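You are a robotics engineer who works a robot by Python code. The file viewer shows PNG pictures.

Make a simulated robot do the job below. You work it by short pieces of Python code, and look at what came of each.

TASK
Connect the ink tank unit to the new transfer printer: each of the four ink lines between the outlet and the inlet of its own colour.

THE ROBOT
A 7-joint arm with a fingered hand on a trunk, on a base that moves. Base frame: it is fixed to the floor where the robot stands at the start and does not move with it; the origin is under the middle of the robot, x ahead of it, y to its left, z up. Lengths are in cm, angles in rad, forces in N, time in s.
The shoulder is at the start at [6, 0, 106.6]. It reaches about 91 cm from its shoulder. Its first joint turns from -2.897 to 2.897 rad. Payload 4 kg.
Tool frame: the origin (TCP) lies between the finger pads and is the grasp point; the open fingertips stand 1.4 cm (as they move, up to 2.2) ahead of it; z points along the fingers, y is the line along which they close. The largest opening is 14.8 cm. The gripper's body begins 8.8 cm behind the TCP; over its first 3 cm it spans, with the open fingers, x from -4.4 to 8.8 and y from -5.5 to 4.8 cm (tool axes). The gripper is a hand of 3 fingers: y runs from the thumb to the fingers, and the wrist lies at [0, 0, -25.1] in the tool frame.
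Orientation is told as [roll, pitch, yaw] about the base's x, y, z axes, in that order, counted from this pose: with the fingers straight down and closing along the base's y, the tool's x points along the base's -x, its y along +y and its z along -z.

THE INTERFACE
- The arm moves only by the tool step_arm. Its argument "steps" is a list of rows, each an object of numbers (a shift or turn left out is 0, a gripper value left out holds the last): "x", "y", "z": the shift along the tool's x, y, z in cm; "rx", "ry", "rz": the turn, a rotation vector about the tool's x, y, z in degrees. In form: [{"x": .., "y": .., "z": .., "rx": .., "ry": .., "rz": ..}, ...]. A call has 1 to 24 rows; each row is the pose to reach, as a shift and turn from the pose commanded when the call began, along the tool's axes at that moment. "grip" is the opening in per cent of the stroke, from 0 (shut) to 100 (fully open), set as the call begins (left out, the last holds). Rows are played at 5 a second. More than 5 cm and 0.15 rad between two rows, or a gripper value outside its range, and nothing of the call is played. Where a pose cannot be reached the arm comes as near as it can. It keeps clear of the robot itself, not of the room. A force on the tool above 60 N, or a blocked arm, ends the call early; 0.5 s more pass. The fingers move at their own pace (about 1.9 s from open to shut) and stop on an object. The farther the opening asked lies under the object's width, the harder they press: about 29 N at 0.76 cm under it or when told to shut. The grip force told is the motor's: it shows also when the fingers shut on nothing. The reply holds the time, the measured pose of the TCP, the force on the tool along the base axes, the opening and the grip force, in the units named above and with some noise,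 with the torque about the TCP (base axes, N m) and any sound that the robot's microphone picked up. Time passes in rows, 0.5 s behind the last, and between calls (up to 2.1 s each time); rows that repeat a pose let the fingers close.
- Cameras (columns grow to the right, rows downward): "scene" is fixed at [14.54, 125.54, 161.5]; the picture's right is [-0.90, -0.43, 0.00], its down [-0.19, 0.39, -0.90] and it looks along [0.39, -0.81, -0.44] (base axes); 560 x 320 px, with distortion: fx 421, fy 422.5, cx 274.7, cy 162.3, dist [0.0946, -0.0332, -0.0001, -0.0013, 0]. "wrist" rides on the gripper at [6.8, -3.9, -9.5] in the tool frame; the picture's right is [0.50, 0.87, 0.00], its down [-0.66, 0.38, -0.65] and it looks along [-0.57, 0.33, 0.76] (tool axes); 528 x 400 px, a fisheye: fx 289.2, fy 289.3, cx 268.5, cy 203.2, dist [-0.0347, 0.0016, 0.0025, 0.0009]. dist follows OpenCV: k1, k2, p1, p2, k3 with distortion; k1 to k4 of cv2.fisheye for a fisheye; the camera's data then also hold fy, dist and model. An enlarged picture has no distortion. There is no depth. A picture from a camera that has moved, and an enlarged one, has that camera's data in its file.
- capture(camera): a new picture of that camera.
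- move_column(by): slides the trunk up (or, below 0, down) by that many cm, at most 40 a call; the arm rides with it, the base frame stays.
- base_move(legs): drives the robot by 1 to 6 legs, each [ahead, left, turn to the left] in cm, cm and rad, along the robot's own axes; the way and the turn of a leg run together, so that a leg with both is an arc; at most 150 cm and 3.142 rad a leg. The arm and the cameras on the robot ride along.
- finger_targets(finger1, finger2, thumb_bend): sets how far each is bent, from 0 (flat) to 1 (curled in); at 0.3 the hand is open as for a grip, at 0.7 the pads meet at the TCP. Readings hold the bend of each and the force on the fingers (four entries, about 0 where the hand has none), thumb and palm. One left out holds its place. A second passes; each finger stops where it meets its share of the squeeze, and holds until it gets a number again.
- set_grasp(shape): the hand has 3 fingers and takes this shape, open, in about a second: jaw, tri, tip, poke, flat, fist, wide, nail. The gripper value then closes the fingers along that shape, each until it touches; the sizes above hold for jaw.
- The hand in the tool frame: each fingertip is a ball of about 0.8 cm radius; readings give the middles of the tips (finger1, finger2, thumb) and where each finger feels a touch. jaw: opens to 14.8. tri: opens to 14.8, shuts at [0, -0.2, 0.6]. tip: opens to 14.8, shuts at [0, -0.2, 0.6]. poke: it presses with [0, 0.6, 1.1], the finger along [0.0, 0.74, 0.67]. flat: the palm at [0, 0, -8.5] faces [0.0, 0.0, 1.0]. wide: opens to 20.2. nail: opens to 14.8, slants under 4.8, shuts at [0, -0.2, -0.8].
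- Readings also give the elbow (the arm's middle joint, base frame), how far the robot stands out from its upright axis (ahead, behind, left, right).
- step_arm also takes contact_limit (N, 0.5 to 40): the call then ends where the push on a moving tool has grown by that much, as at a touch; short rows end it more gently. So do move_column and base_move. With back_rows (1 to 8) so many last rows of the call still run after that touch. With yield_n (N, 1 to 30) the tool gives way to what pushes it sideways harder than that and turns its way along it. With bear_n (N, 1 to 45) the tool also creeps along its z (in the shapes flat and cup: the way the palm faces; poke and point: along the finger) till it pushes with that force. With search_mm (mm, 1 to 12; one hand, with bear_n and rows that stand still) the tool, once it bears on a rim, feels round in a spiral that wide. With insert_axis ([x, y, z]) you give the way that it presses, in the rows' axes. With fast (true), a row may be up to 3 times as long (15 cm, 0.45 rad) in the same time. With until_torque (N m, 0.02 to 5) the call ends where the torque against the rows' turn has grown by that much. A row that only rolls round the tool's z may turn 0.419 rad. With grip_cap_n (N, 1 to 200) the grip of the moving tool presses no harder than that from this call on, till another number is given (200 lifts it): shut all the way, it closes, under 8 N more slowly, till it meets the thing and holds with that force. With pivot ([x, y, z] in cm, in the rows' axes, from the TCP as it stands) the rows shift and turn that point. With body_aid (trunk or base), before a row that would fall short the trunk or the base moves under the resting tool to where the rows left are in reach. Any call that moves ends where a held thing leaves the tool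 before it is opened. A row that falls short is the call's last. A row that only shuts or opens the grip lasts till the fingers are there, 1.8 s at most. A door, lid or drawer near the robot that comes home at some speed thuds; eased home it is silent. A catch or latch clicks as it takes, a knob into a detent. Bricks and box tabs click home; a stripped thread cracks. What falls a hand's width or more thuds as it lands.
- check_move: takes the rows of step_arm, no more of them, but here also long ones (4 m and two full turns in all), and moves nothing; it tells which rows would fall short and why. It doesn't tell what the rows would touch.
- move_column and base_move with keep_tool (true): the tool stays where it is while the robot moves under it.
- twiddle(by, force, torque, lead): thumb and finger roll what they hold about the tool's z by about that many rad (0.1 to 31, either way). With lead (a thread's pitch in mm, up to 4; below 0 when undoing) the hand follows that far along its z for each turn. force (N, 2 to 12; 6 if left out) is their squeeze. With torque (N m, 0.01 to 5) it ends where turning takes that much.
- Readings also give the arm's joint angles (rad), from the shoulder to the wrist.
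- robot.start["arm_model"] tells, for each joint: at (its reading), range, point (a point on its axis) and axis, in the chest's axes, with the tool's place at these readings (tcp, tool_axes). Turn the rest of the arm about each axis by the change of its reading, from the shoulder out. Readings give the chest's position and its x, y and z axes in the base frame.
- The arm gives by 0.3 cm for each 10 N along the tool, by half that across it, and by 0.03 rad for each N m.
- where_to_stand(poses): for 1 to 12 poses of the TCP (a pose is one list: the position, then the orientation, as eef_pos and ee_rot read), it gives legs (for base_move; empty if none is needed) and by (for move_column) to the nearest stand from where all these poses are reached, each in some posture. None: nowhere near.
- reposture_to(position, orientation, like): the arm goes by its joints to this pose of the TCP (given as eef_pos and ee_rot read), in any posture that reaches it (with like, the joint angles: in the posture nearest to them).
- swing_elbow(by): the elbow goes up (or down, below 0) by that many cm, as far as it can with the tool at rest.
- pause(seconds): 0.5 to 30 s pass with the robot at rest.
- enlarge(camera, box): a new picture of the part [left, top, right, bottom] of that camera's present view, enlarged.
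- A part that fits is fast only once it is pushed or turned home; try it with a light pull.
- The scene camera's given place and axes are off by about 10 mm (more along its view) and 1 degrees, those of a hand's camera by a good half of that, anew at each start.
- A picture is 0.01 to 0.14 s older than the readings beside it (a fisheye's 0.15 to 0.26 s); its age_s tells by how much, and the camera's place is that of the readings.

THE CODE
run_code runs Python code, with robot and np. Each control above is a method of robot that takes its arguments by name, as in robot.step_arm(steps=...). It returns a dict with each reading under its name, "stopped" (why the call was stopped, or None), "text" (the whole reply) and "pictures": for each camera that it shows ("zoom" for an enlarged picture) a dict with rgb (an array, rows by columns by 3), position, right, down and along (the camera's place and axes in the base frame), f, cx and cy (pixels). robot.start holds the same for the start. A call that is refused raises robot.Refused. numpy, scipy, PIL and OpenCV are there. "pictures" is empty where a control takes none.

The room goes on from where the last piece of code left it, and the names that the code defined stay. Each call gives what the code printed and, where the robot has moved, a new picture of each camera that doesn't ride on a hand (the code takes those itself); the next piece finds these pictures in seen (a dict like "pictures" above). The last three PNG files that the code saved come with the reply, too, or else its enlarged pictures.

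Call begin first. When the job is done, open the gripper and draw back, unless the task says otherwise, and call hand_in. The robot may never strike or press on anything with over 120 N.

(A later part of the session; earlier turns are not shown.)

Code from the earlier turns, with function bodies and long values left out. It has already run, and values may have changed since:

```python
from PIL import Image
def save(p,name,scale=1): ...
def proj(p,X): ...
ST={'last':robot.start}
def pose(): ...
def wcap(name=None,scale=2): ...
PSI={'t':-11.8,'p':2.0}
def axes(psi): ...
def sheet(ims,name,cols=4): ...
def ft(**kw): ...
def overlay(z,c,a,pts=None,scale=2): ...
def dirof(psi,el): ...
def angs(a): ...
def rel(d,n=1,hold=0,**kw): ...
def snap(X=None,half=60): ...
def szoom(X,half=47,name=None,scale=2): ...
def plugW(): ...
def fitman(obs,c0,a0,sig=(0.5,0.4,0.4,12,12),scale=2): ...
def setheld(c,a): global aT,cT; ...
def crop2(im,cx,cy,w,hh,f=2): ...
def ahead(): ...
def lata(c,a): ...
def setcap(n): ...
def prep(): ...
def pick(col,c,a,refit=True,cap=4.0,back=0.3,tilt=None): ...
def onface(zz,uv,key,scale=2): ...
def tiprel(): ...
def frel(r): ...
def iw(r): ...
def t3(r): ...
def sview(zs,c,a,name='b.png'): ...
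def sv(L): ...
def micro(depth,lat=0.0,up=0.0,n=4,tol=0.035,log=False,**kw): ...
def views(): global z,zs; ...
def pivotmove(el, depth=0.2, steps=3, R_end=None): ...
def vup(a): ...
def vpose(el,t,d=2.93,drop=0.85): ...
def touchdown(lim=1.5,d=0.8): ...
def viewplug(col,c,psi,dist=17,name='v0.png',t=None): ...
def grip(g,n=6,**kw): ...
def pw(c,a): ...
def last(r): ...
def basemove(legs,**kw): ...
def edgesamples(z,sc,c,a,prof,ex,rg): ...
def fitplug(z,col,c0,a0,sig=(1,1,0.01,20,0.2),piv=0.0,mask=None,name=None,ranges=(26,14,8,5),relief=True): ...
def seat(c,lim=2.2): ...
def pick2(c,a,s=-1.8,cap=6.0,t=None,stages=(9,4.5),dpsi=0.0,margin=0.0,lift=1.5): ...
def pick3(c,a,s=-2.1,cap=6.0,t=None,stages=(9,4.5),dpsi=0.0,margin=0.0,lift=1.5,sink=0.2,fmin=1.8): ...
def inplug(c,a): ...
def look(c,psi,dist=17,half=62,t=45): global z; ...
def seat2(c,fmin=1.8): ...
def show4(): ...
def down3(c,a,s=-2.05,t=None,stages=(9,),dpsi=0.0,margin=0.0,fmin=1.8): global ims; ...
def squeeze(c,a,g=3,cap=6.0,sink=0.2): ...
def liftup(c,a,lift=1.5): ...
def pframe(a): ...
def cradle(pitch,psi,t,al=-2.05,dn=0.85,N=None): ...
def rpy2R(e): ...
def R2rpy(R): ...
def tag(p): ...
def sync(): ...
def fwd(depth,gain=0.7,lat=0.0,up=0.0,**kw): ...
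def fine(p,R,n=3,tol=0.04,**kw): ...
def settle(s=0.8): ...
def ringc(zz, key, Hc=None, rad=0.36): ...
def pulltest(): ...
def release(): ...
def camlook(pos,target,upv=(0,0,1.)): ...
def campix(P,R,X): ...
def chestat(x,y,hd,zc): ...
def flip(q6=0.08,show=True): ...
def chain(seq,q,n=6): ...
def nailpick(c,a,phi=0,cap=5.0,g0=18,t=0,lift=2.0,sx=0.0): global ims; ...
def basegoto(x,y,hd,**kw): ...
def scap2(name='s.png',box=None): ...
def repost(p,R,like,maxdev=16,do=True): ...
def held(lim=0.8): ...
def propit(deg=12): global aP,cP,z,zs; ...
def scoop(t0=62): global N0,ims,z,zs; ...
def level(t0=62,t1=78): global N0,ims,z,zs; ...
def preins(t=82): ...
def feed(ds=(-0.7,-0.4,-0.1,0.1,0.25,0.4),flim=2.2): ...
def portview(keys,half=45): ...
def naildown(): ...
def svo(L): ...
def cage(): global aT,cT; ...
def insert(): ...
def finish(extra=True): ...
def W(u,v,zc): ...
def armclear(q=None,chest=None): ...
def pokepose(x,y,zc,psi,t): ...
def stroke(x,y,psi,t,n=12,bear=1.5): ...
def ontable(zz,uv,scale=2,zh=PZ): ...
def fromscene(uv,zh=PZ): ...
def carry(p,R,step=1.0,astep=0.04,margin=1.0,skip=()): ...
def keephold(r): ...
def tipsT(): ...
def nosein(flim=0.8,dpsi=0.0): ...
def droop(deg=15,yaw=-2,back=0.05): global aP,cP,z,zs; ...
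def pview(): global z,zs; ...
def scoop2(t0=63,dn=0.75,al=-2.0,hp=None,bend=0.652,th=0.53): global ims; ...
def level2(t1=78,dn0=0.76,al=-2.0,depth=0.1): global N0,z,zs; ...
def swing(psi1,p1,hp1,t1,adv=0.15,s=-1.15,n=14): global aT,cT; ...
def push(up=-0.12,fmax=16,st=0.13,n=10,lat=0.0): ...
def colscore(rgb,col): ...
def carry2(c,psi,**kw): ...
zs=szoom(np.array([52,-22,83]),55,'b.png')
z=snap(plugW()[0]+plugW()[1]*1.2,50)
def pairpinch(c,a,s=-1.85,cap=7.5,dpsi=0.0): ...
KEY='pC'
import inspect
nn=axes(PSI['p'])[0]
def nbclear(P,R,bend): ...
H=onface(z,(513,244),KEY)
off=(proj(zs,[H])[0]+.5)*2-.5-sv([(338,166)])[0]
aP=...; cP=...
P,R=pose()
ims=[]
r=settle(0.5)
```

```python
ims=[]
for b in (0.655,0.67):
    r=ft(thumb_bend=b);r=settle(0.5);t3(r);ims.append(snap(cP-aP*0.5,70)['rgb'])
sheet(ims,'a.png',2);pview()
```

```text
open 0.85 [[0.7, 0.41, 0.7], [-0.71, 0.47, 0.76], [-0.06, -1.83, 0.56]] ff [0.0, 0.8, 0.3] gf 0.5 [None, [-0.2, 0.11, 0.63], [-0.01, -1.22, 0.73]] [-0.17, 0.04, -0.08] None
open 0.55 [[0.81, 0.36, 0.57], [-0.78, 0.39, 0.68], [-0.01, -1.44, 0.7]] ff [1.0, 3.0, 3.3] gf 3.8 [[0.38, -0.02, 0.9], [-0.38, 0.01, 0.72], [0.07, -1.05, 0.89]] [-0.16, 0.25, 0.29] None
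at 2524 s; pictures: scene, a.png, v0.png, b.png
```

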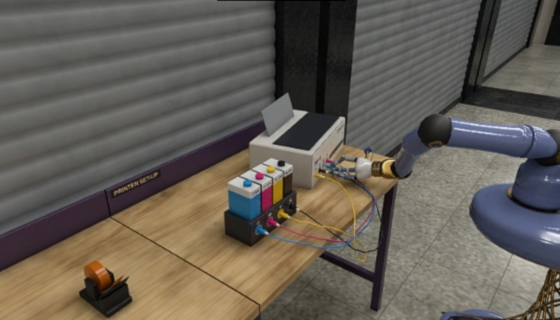

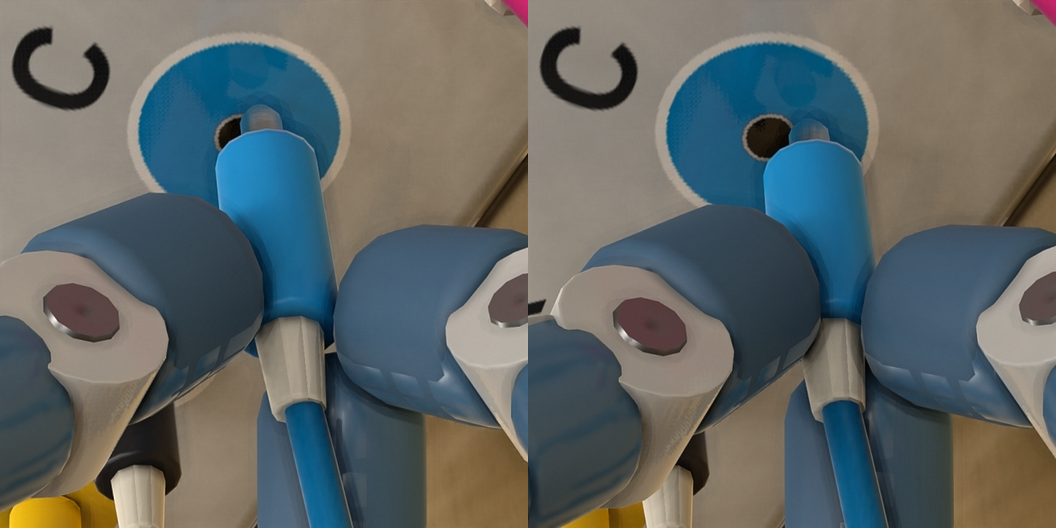

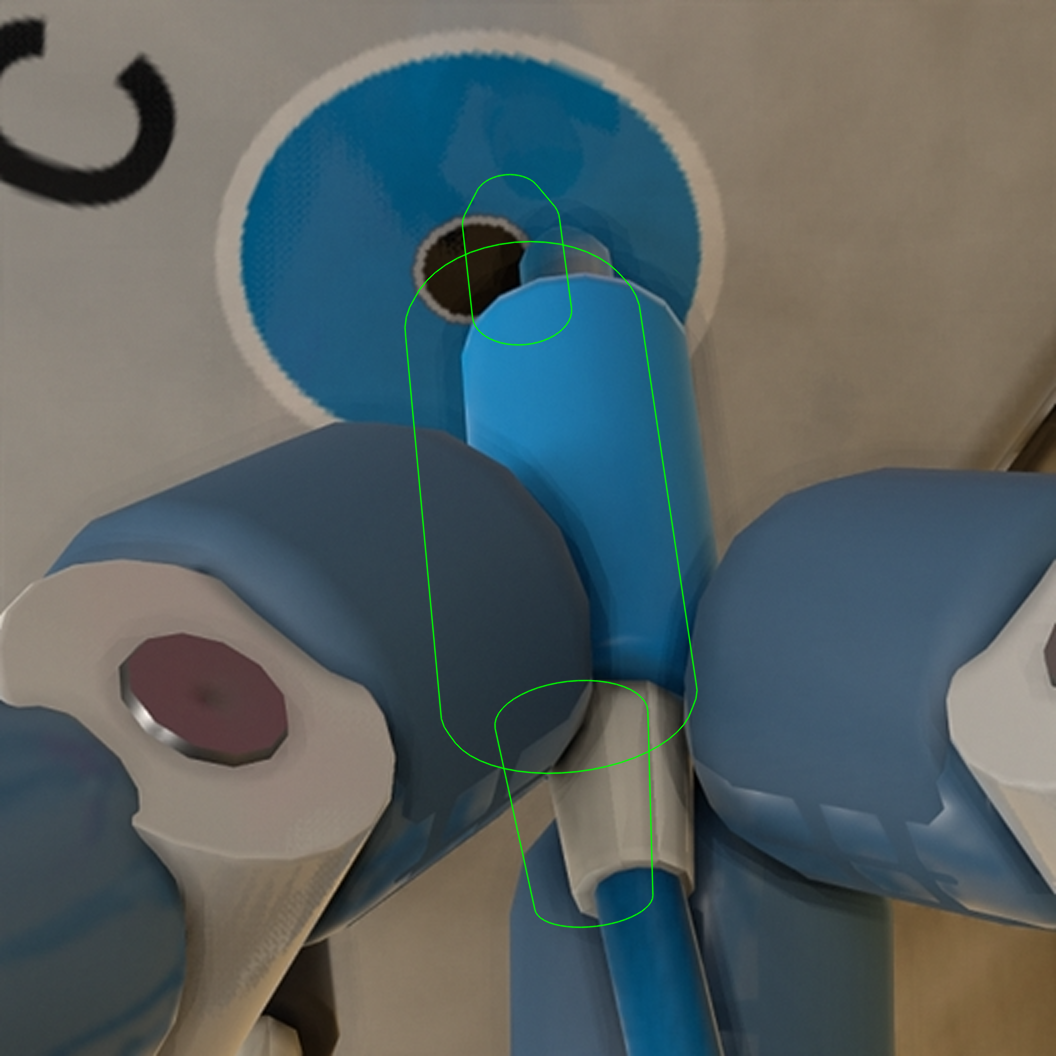

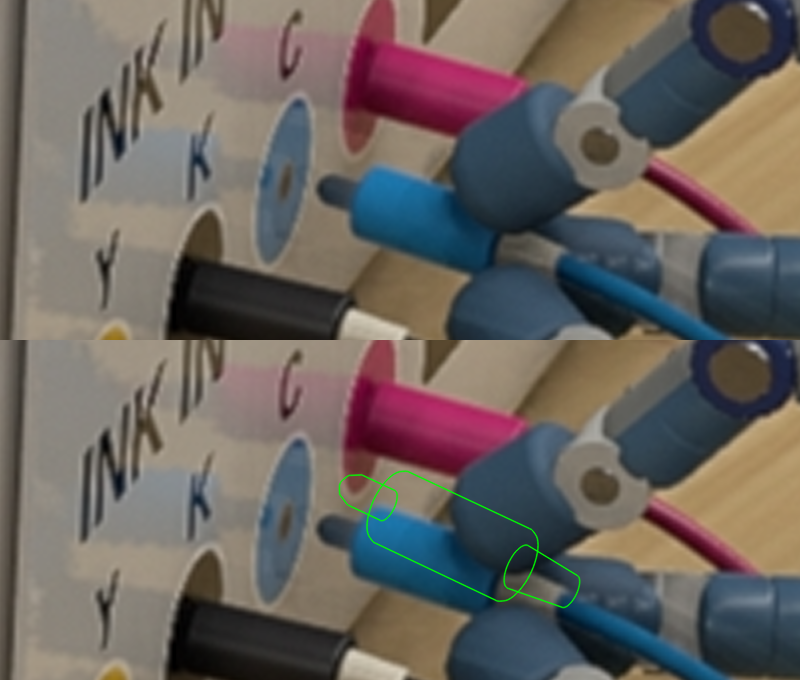

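```python
ims=[]
rel(-nn*0.6,n=4,hold=1)
r=ft(thumb_bend=0.69);r=settle(0.5);t3(r);ims.append(snap(cP-aP*0.5-nn*0.6,70)['rgb'])
r=grip(0,6,grip_cap_n=10);r=settle(0.5);t3(r);ims.append(snap(cP-aP*0.5-nn*0.6,70)['rgb'])
cT=np.array([0.2,-0.3,2.5]);aT=np.array([0.15,-0.1,1.0]);aT/=np.linalg.norm(aT)
sheet(ims,'a.png',2);views()
```

```text
open 0.0 [[0.89, 0.26, 0.6], [-0.68, 0.63, 0.62], [-0.05, -0.94, 0.49]] ff [1.9, 2.6, 2.6] gf 3.1 [[0.43, 0.11, 0.82], [-0.29, 0.16, 0.8], [0.06, -0.41, 0.84]] [-0.1, 0.15, -0.06] None
open 0.18 [[0.83, 0.29, 0.47], [-0.65, 0.48, 0.72], [0.0, -0.76, 0.5]] ff [7.5, 9.5, 7.9] gf 9.9 [[0.29, 0.07, 0.69], [-0.38, 0.02, 0.73], [0.02, -0.53, 0.67]] [-0.53, 0.16, 0.37] None
at 2529 s; pictures: scene, a.png, v0.png, b.png
```

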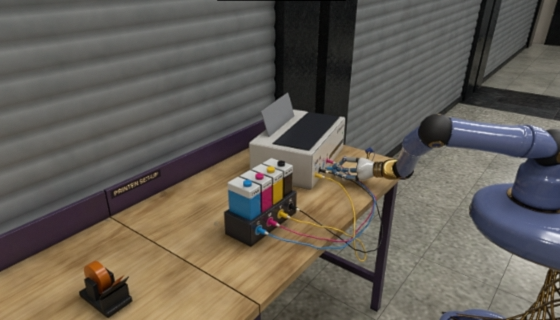

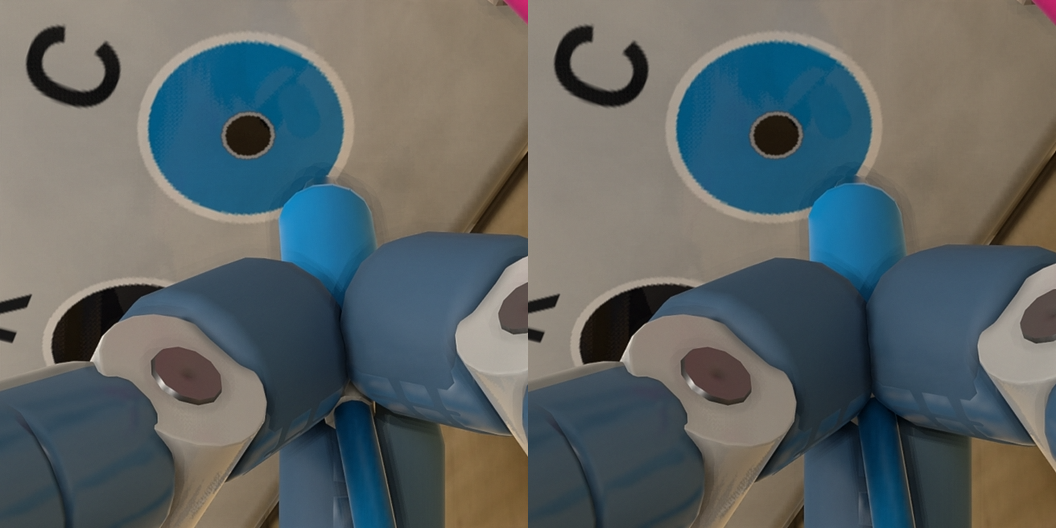

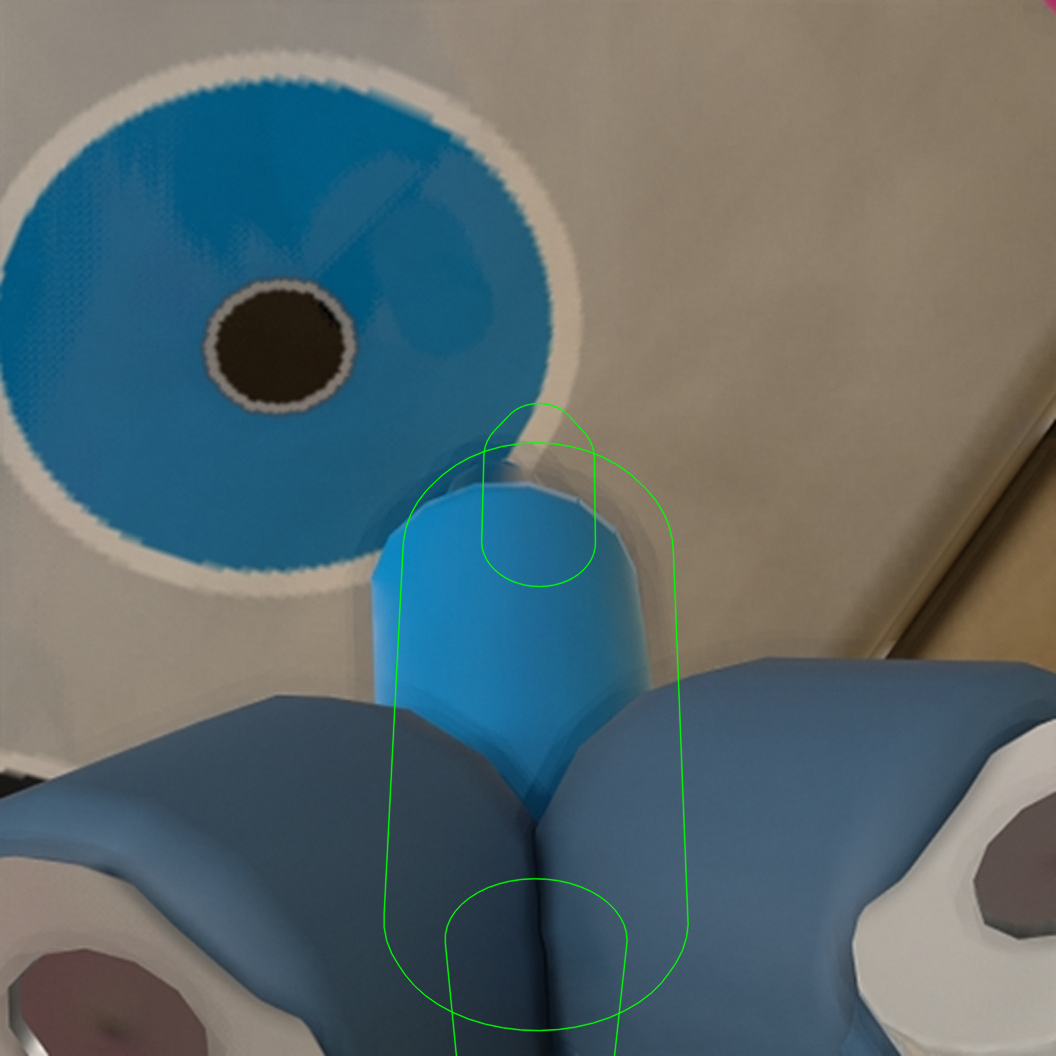

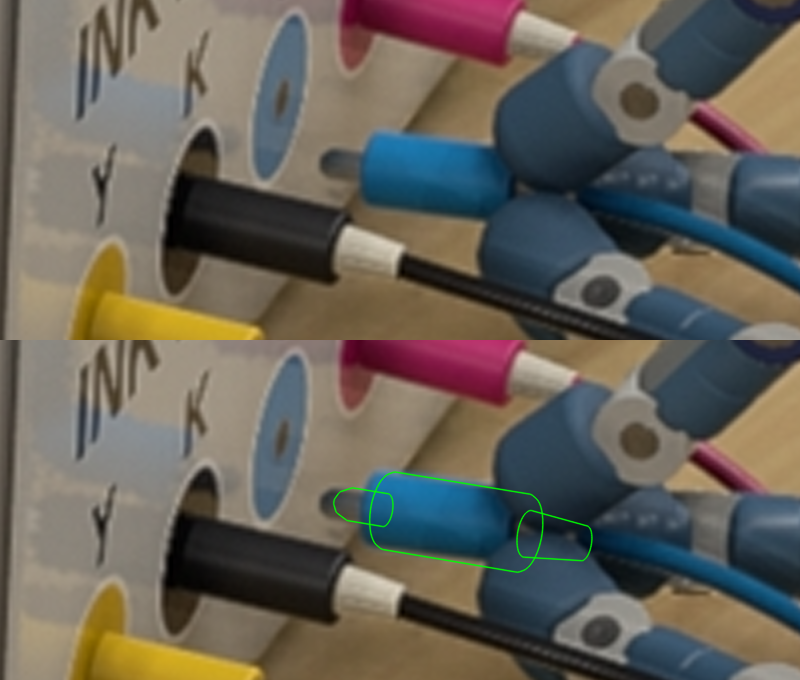

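```python
cT=np.array([0.05,-0.2,2.65]);aT=np.array([0.03,0.0,1.0]);aT/=np.linalg.norm(aT)
preins()
```

```text
(1.58, 'table', 0)
open 0.18 [[0.83, 0.29, 0.47], [-0.65, 0.48, 0.72], [0.0, -0.76, 0.5]] ff [7.6, 9.5, 7.7] gf 9.8 [[0.28, 0.2, 0.69], [-0.26, 0.03, 0.7], [-0.06, -0.51, 0.73]] [-0.32, 0.09, -0.25] None
at 2532 s; pictures: scene, v0.png, b.png
```

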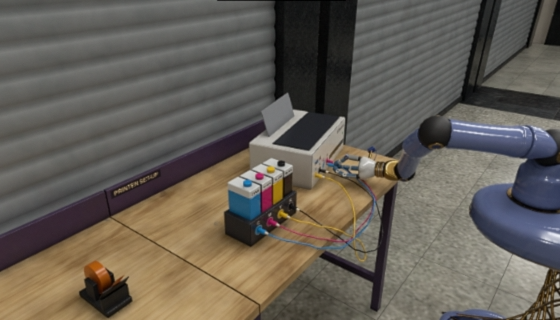

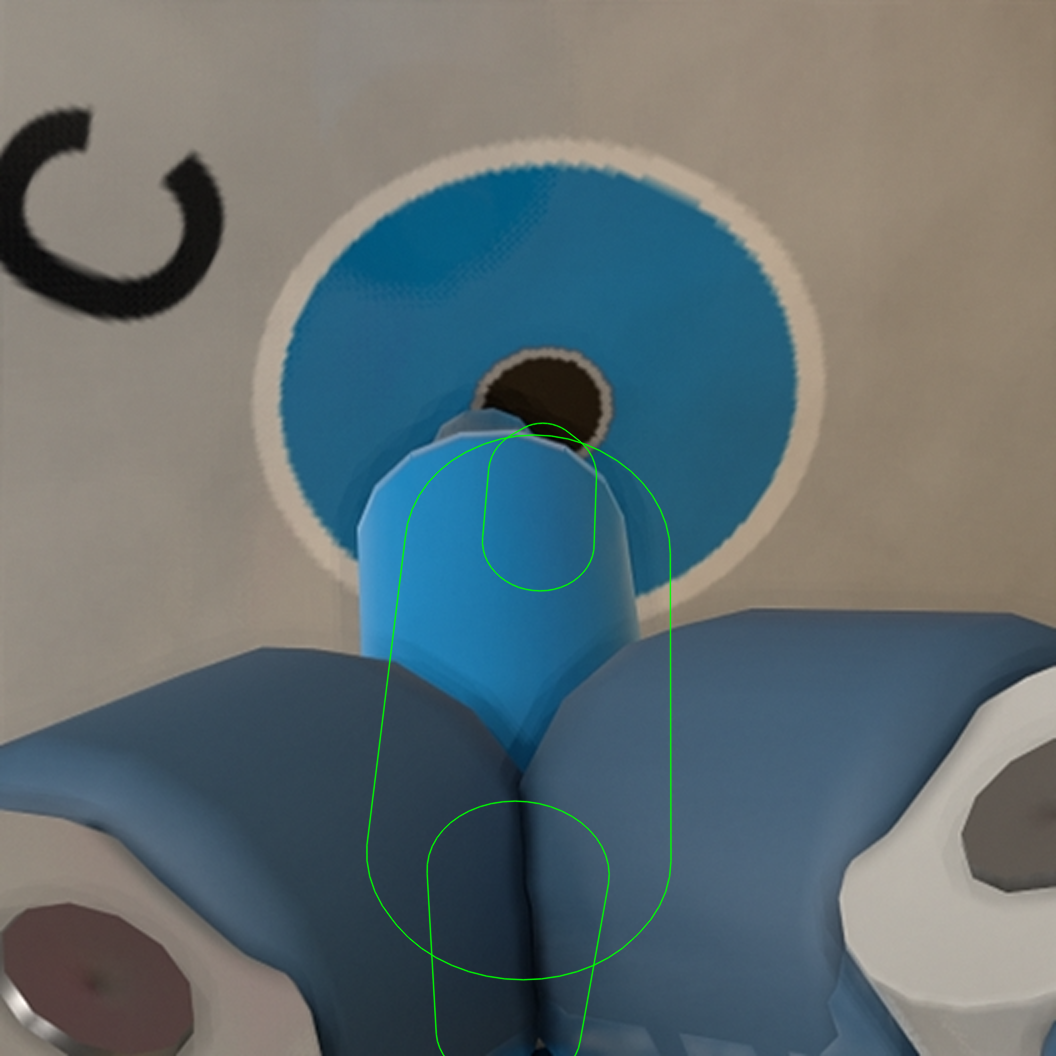

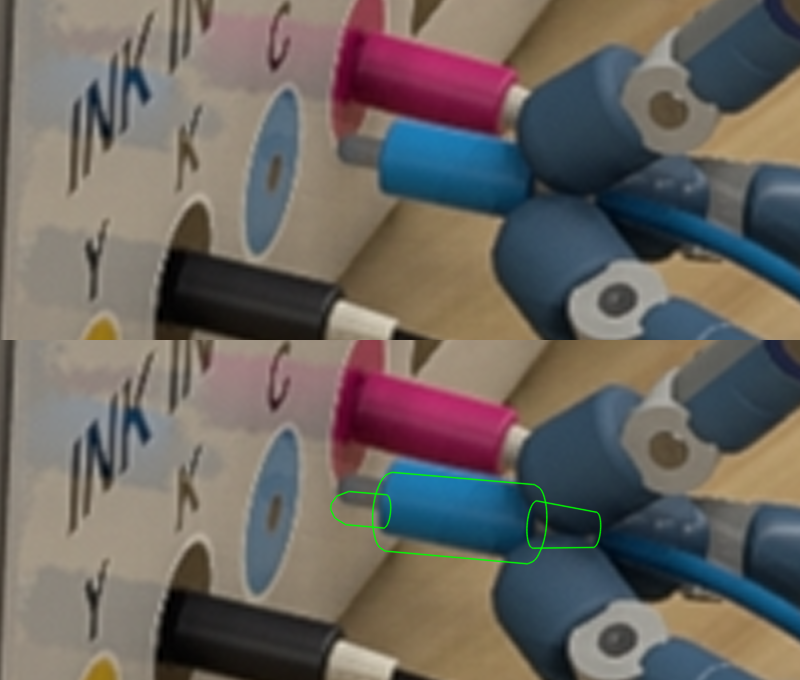

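```python
H=onface(z,(543,407),KEY);print(H)
off=(proj(zs,[H])[0]+.5)*2-.5-sv([(274,174)])[0];print(off)
c,a=fitman([(z,'B',[(358,530),(372,490),(410,453),(460,432),(520,430),(570,447),(602,477),(622,515),(638,630),(362,645)],1.5),
 (z,'P',[(440,428),(462,412),(485,408),(515,416)],1.5),
 (zs,'B',svo([(400,121),(460,130),(515,139),(380,165),(386,194),(440,204),(495,213)]),0.7),
 (zs,'P',svo([(338,150),(360,138),(360,164)]),0.7)],*plugW(),sig=(0.3,0.5,0.5,10,10))
setheld(c,a);print(tiprel())
Image.fromarray(overlay(z,c,a)).save('v0.png');sview(zs,c,a)
```

```text
[ 63.71 -16.66  86.59]
[-1.91  0.79]
fit [ 60.46 -16.94  87.26] [-0.2  -1.69] dx [-0.08 -0.01  0.11 -0.04  5.96] rms 0.61 sd [0.02 0.02 0.01 0.83 0.66]
in hand [ 0.04 -0.31  2.57] [ 0.03 -0.1   0.99]
[-1.02 -0.25  0.61]
at 2532 s; pictures: v0.png, b.png
```

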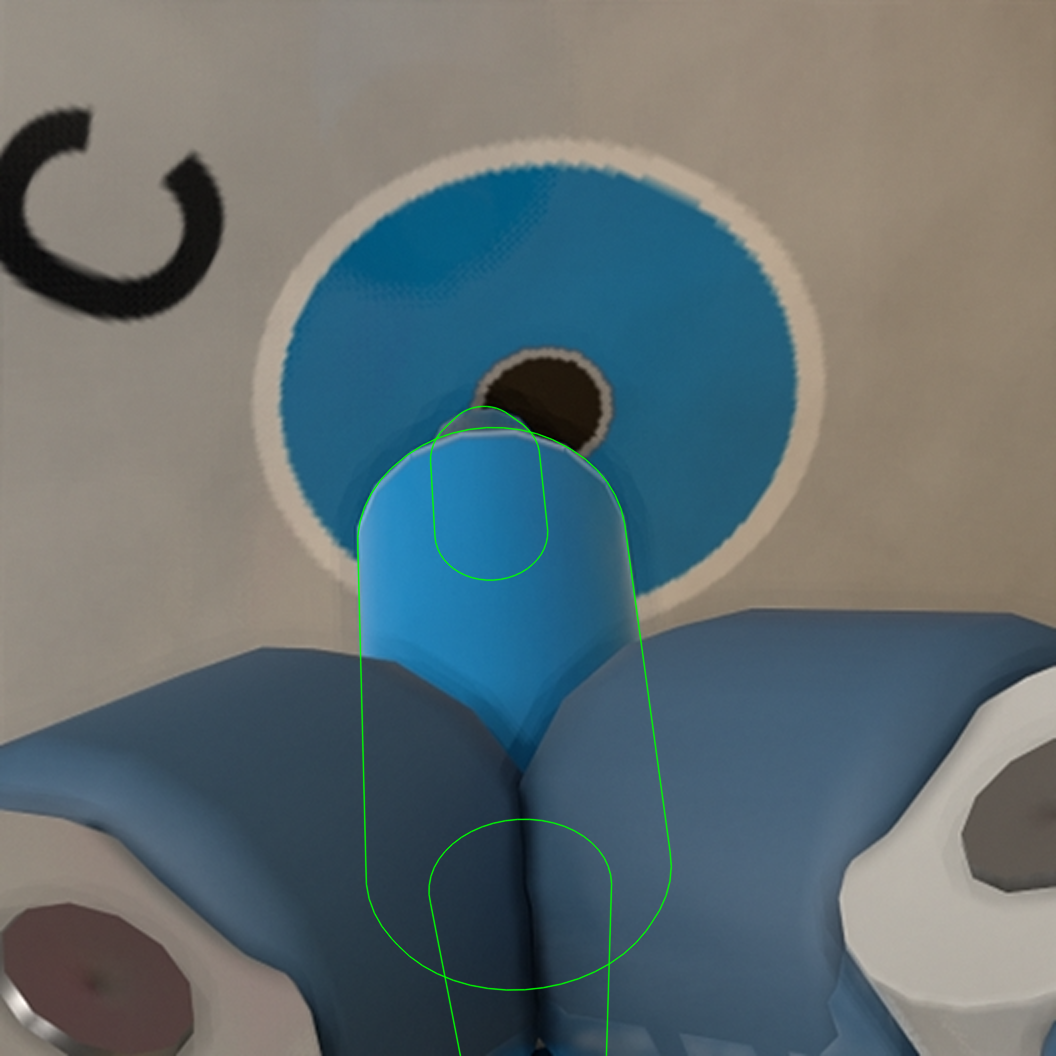

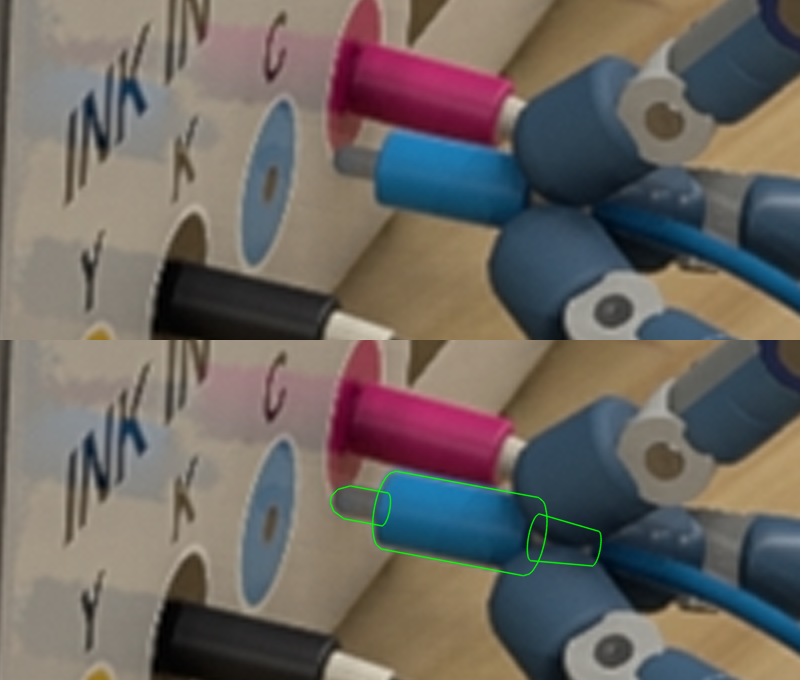

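```python
nn,l_,u_=axes(PSI['p'])
r=rel(nn*0.6+l_*0.25-u_*0.61,n=5,hold=3);r=settle(0.5);sync();iw(r);views()
```

```text
tip [-0.27 -0.08 -0.04] F [-0.14 -0.25  0.02] ff [7.0, 9.5, 7.9] [[0.76, 0.22, 0.51], [0.0, -0.76, 0.5]] None []
at 2534 s; pictures: scene, v0.png, b.png
```

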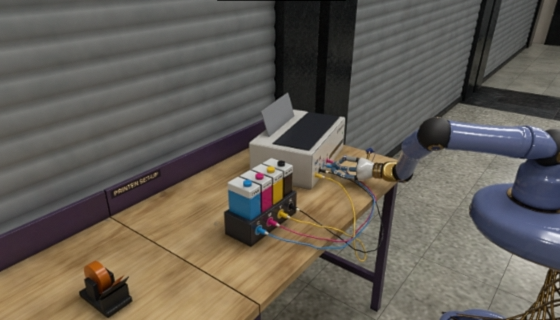

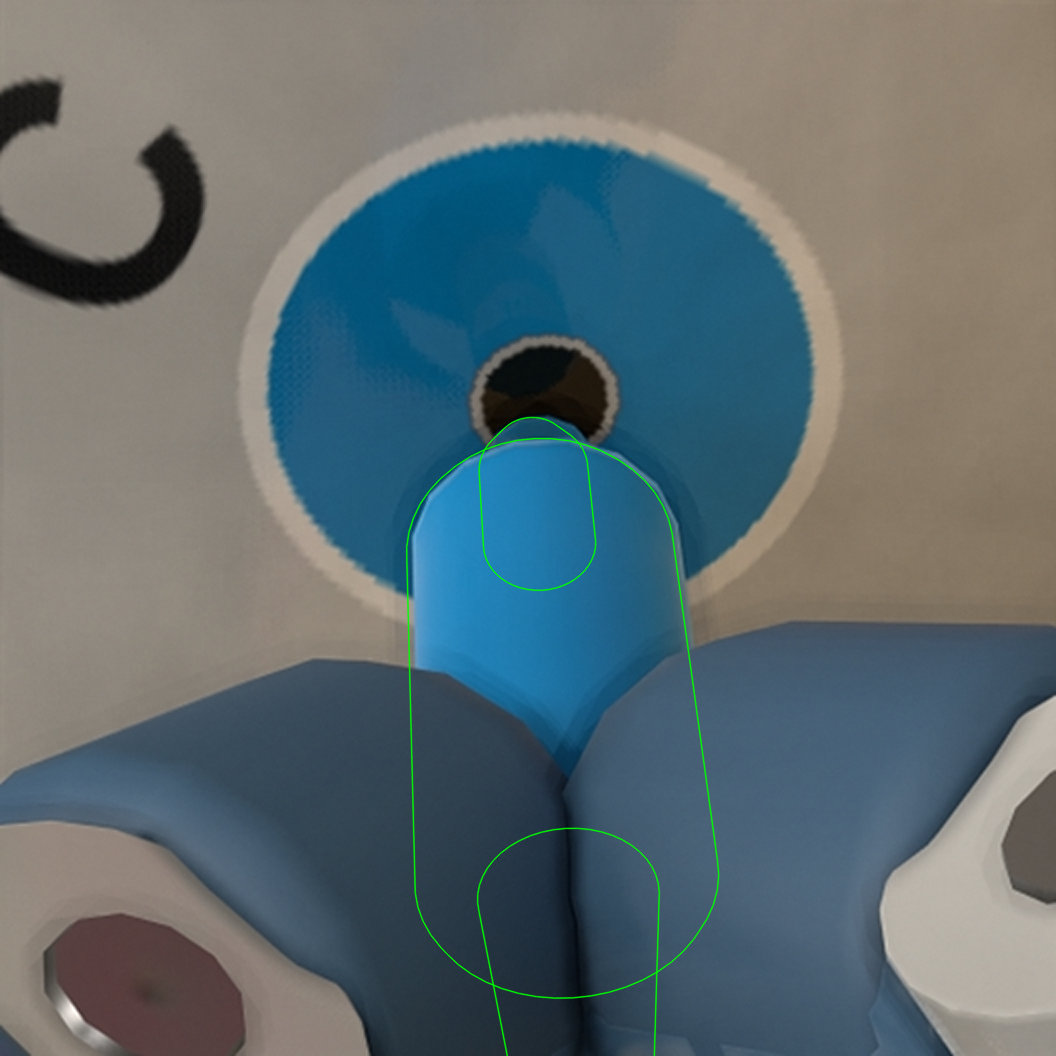

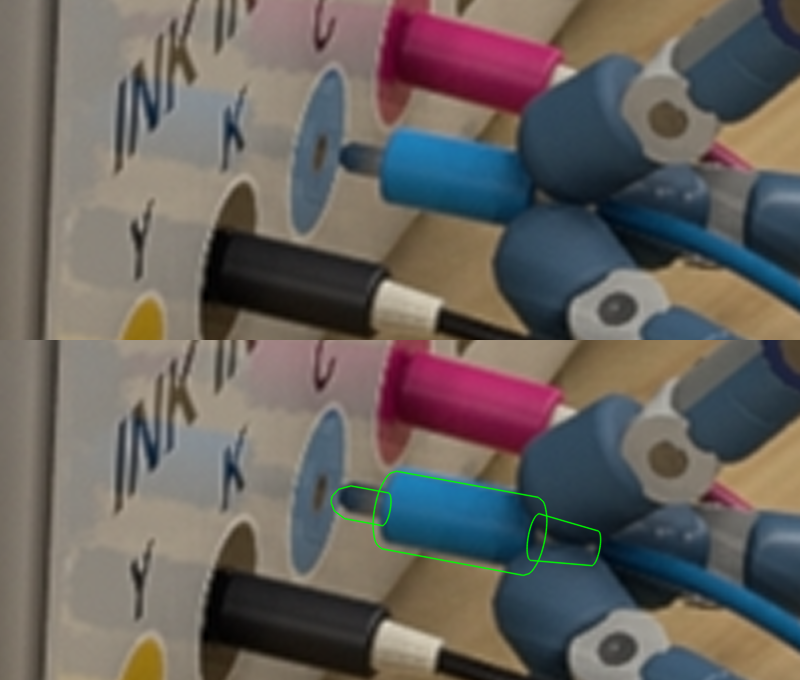

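```python
H2=onface(z,(545,396),KEY);print(H2,H);H=(H+H2)/2;print(tiprel())
pitch=angs(plugW()[1])[1];upf=np.radians(pitch)*4.2*0.75
feed(ds=(-0.1,0.1,0.25,0.4),flim=2.0)
print(' level by',upf);d=tiprel()[0];fwd(d+0.06,gain=0.7,up=upf*0.6);grip(0,3,grip_cap_n=12)
ok=push(up=upf,fmax=18,n=14);print(ok);settle(0.5);views()
```

```text
[ 63.71 -16.87  86.51] [ 63.71 -16.66  86.59]
[-0.27  0.03  0.  ]
tip [-0.18  0.05  0.07] F [-0.29  0.34  0.09] ff [7.3, 9.5, 7.9] [[0.76, 0.22, 0.51], [0.0, -0.76, 0.5]] None []
tip [ 0.11 -0.04  0.08] F [-0.74  0.19 -0.52] ff [8.1, 9.7, 7.8] [[0.76, 0.22, 0.51], [0.0, -0.76, 0.5]] None []
tip [0.18 0.   0.07] F [-1.9   0.2  -0.03] ff [7.8, 10.0, 8.3] [[0.76, 0.22, 0.51], [0.0, -0.76, 0.5]] None []
tip [ 0.33 -0.06 -0.07] F [-3.92 -0.18  0.04] ff [8.5, 10.1, 8.9] [[0.76, 0.22, 0.51], [0.0, -0.76, 0.5]] None []
 level by -0.09762596232865908
tip [ 0.42  0.01 -0.09] F [-4.39 -0.43  0.28] ff [8.6, 9.9, 9.3] [[0.76, 0.22, 0.51], [0.0, -0.76, 0.5]] None []
tip [ 0.47  0.06 -0.01] F [-6.66 -0.9   0.02] ff [11.7, 9.6, 5.7] [[0.76, 0.22, 0.51], [0.0, -0.76, 0.5]] None []
tip [ 0.51  0.07 -0.03] F [-7.53 -0.55  0.74] ff [11.7, 9.6, 8.4] [[0.76, 0.22, 0.51], [0.0, -0.76, 0.5]] None []
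tip [ 0.64 -0.16  0.  ] F [-9.    0.66  1.44] ff [9.9, 10.1, 10.5] [[0.76, 0.22, 0.51], [0.0, -0.76, 0.5]] None []
tip [ 0.69 -0.13 -0.02] F [-10.72   0.13   1.96] ff [10.8, 10.0, 11.5] [[0.76, 0.22, 0.51], [0.0, -0.76, 0.5]] None []
tip [ 0.66  0.08 -0.09] F [-12.04  -0.99   2.05] ff [12.6, 10.0, 12.5] [[0.76, 0.22, 0.51], [0.0, -0.76, 0.5]] None []
tip [ 0.82 -0.03 -0.13] F [-9.67 -0.05  2.3 ] ff [10.1, 9.9, 12.8] [[0.76, 0.22, 0.51], [0.0, -0.76, 0.5]] None []
tip [ 0.99  0.01 -0.04] F [-9.62 -0.14  1.53] ff [11.0, 9.9, 11.2] [[0.76, 0.22, 0.51], [0.0, -0.76, 0.5]] None ['heard: snap']
True
at 2548 s; pictures: scene, v0.png, b.png
```

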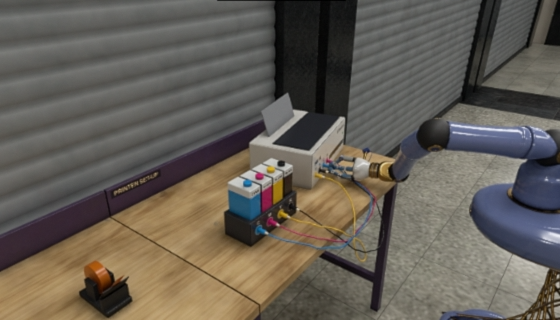

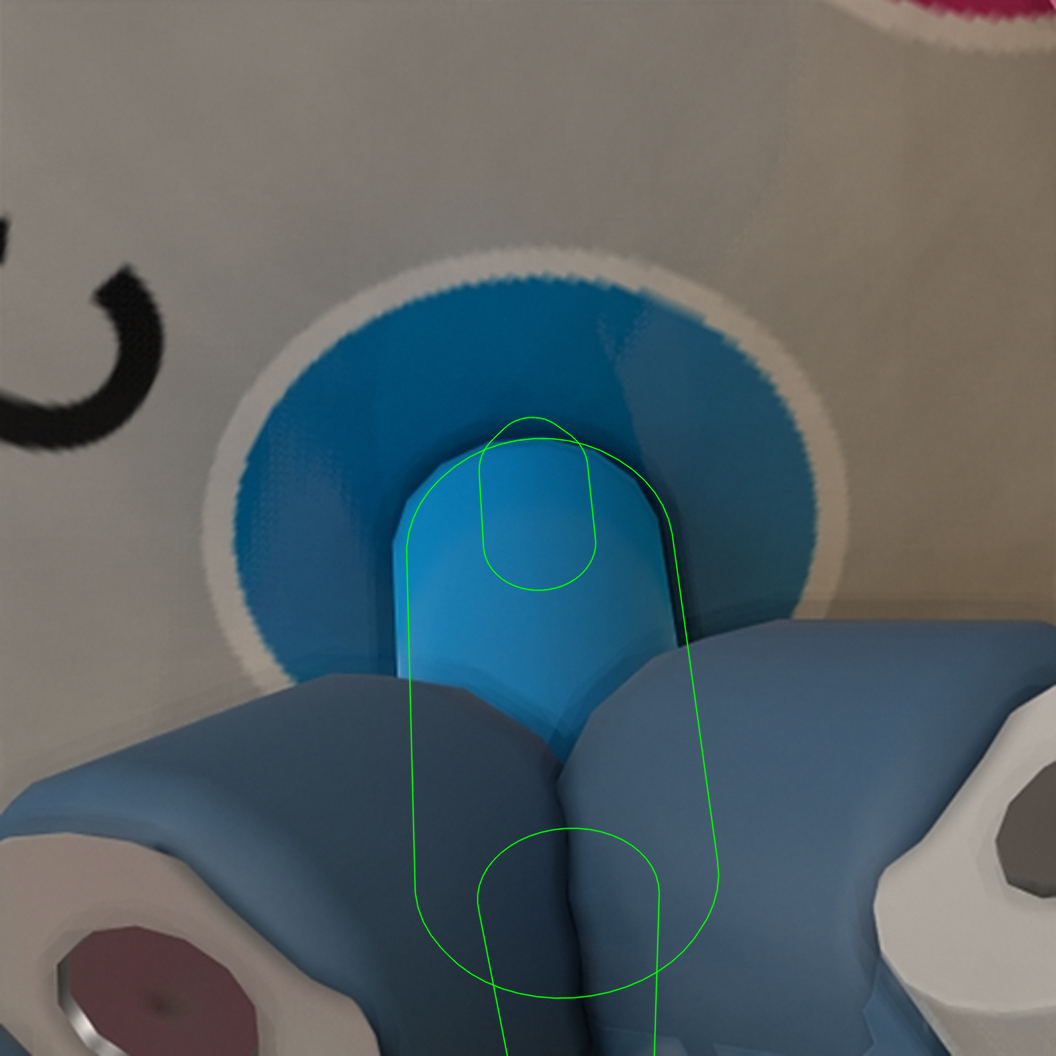

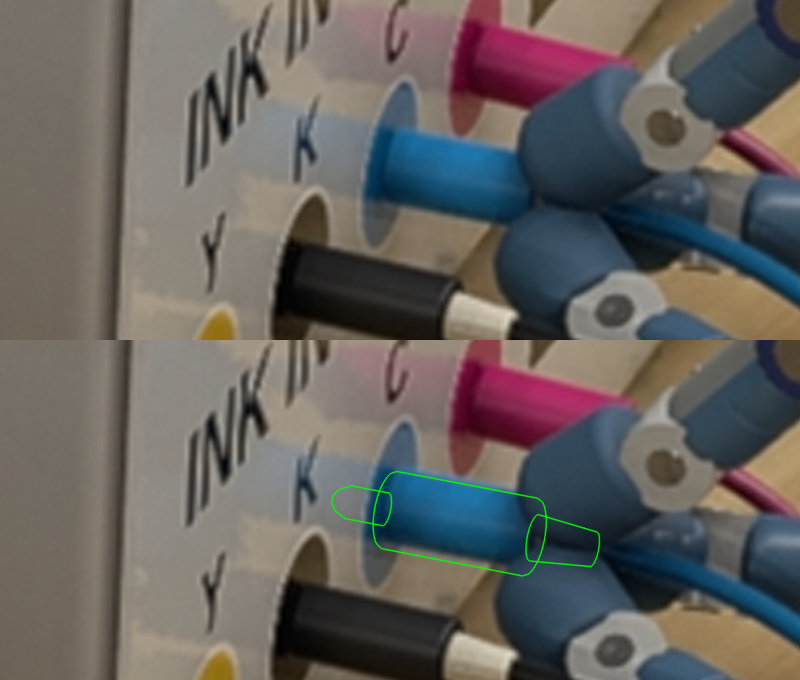

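```python
if frel(ST['last'])[0]>-12: fwd(tiprel()[0]+0.12,gain=0.0)
pulltest()
szoom(H-nn*7,47,'b.png');p=wcap();save(p,'a.png',2)
```

```text
tip [ 1.05 -0.   -0.05] F [-10.91  -0.91   1.87] ff [10.9, 10.0, 13.4] [[0.76, 0.22, 0.51], [0.0, -0.76, 0.5]] None []
  pull [ 1.04 -0.04 -0.12] [-9.87 -0.15  0.94]
  pull [ 1.03 -0.03 -0.14] [-5.01 -0.69  0.53]
  pull [ 1.02 -0.   -0.14] [-2.3  -2.01  0.16]
  pull [ 1.05 -0.09 -0.04] [ 0.91 -2.28  1.48]
  pull [ 1.05 -0.09 -0.05] [ 1.99 -1.21  0.95]
at 2555 s; pictures: scene, b.png, a.png
```

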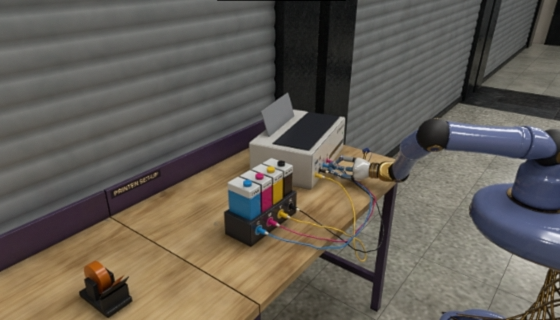

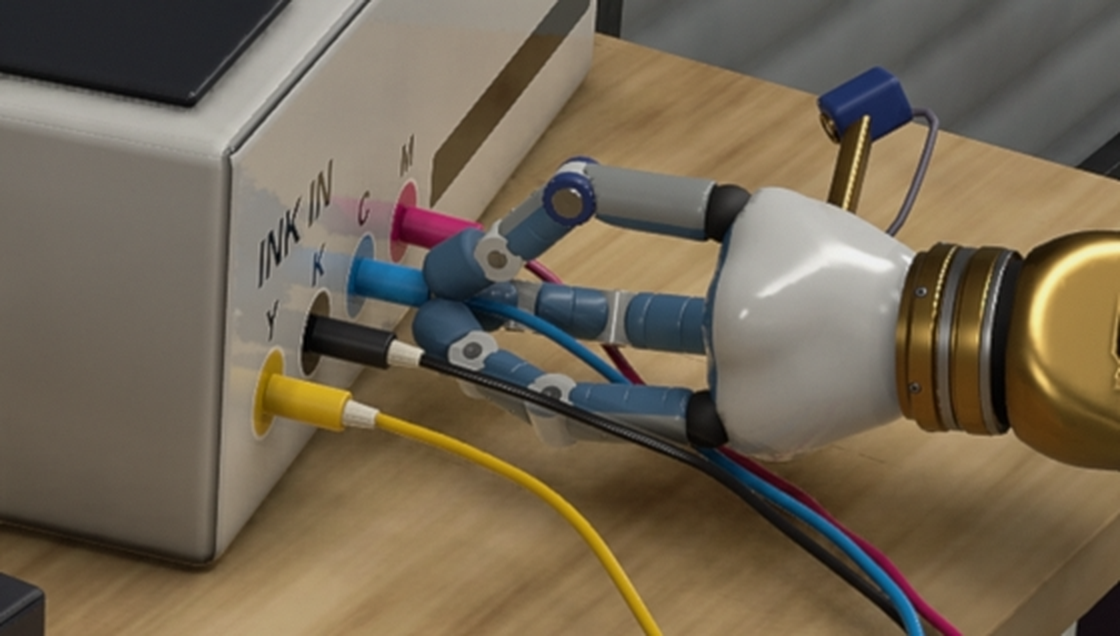

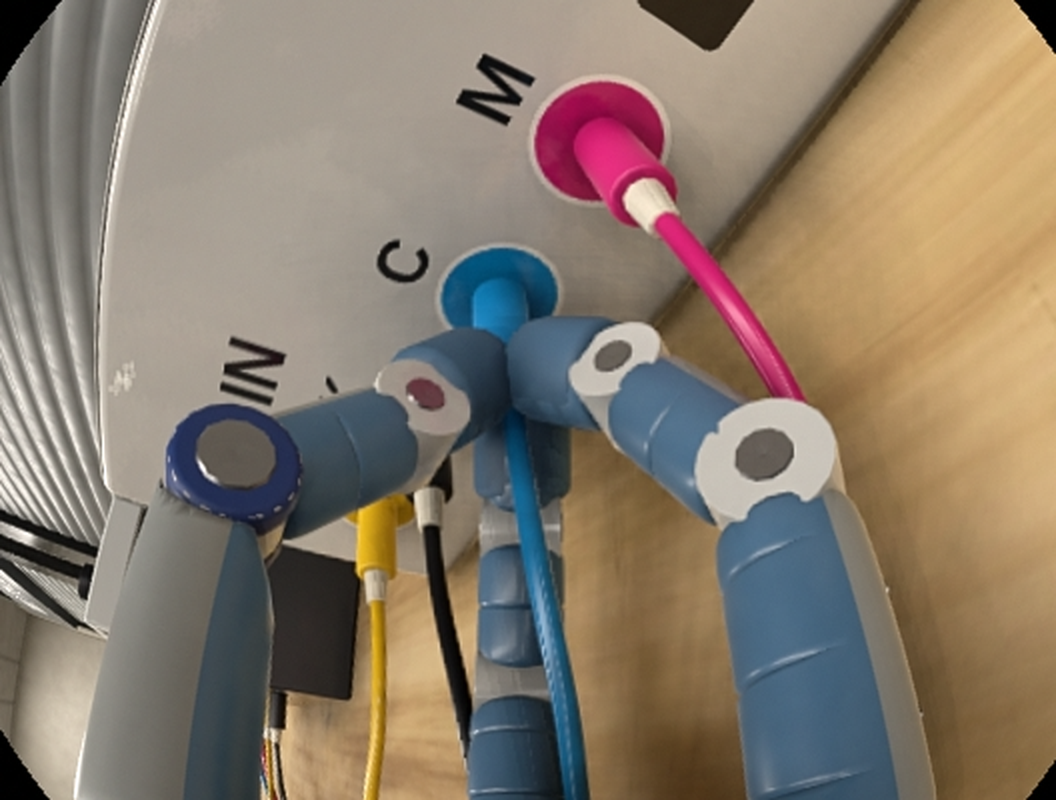

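```python
r=rel(nn*0.08,n=2,hold=2);print(frel(r))
r=grip(15,8,grip_cap_n=200);t3(r)
r=rel(-nn*0.6+[0,0,2.6],n=6,hold=1,contact_limit=3.0);print(r['stopped'],frel(r))
szoom(H-nn*7,47,'b.png');p=wcap();save(p,'a.png',2)
```

```text
[ 0.38 -1.29  1.83]
open 2.21 [[1.65, 0.99, 0.66], [-1.59, 1.0, 0.57], [-0.01, -1.88, 0.59]] ff [0.0, 0.0, 0.0] gf 0.1 None [0.11, 0.1, 0.69] None
None [-0.41 -0.49 -1.2 ]
at 2560 s; pictures: scene, b.png, a.png
```

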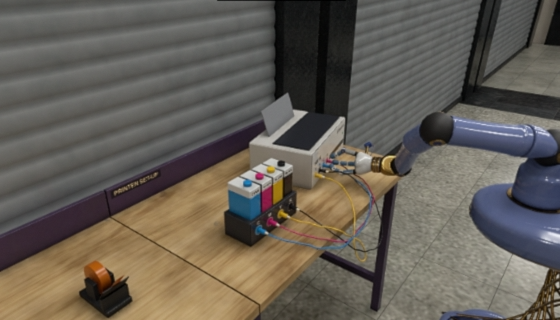

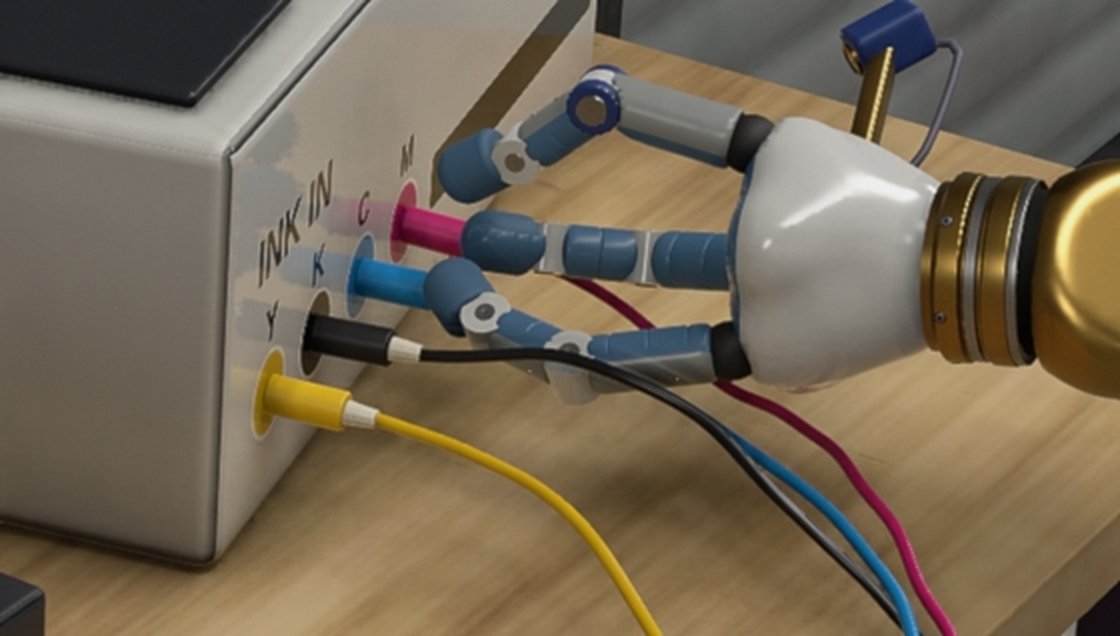

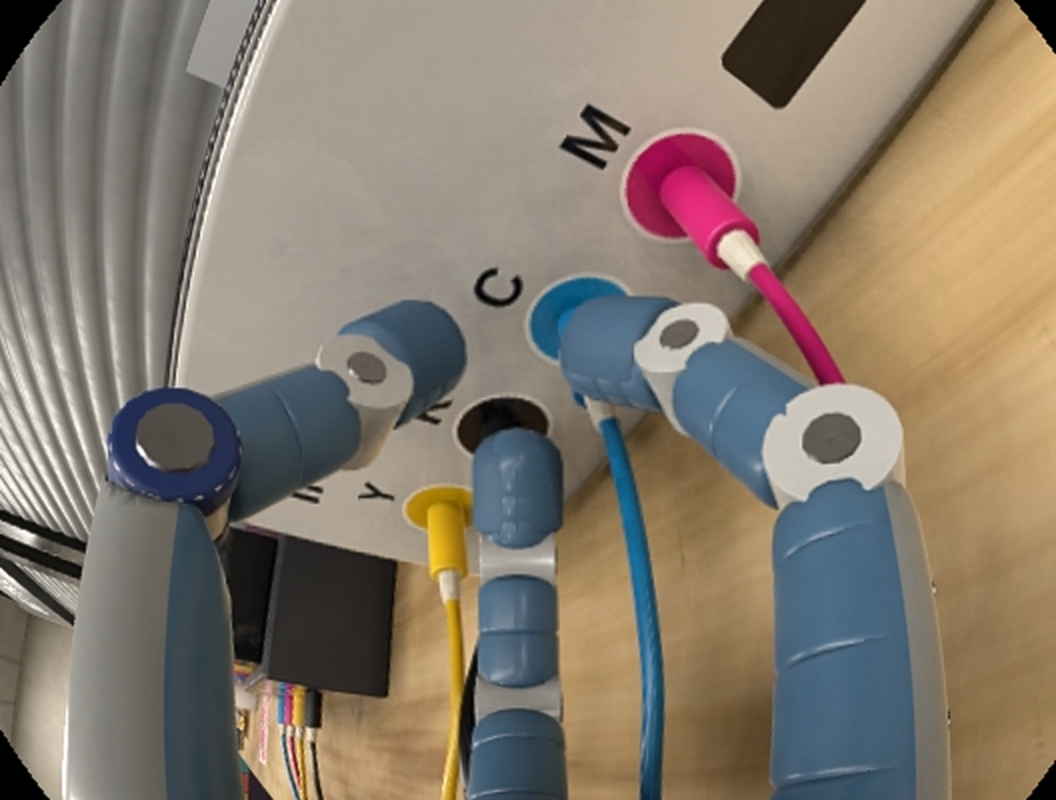

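```python
r=rel(-nn*0.8-l_*2.0+[0,0,1.2],n=6,hold=1,contact_limit=2.5);print(r['stopped'],frel(r))
szoom(H-nn*7,47,'b.png');p=wcap();save(p,'a.png',2)
```

```text
None [ 0.38 -0.61 -0.2 ]
at 2562 s; pictures: scene, b.png, a.png
```

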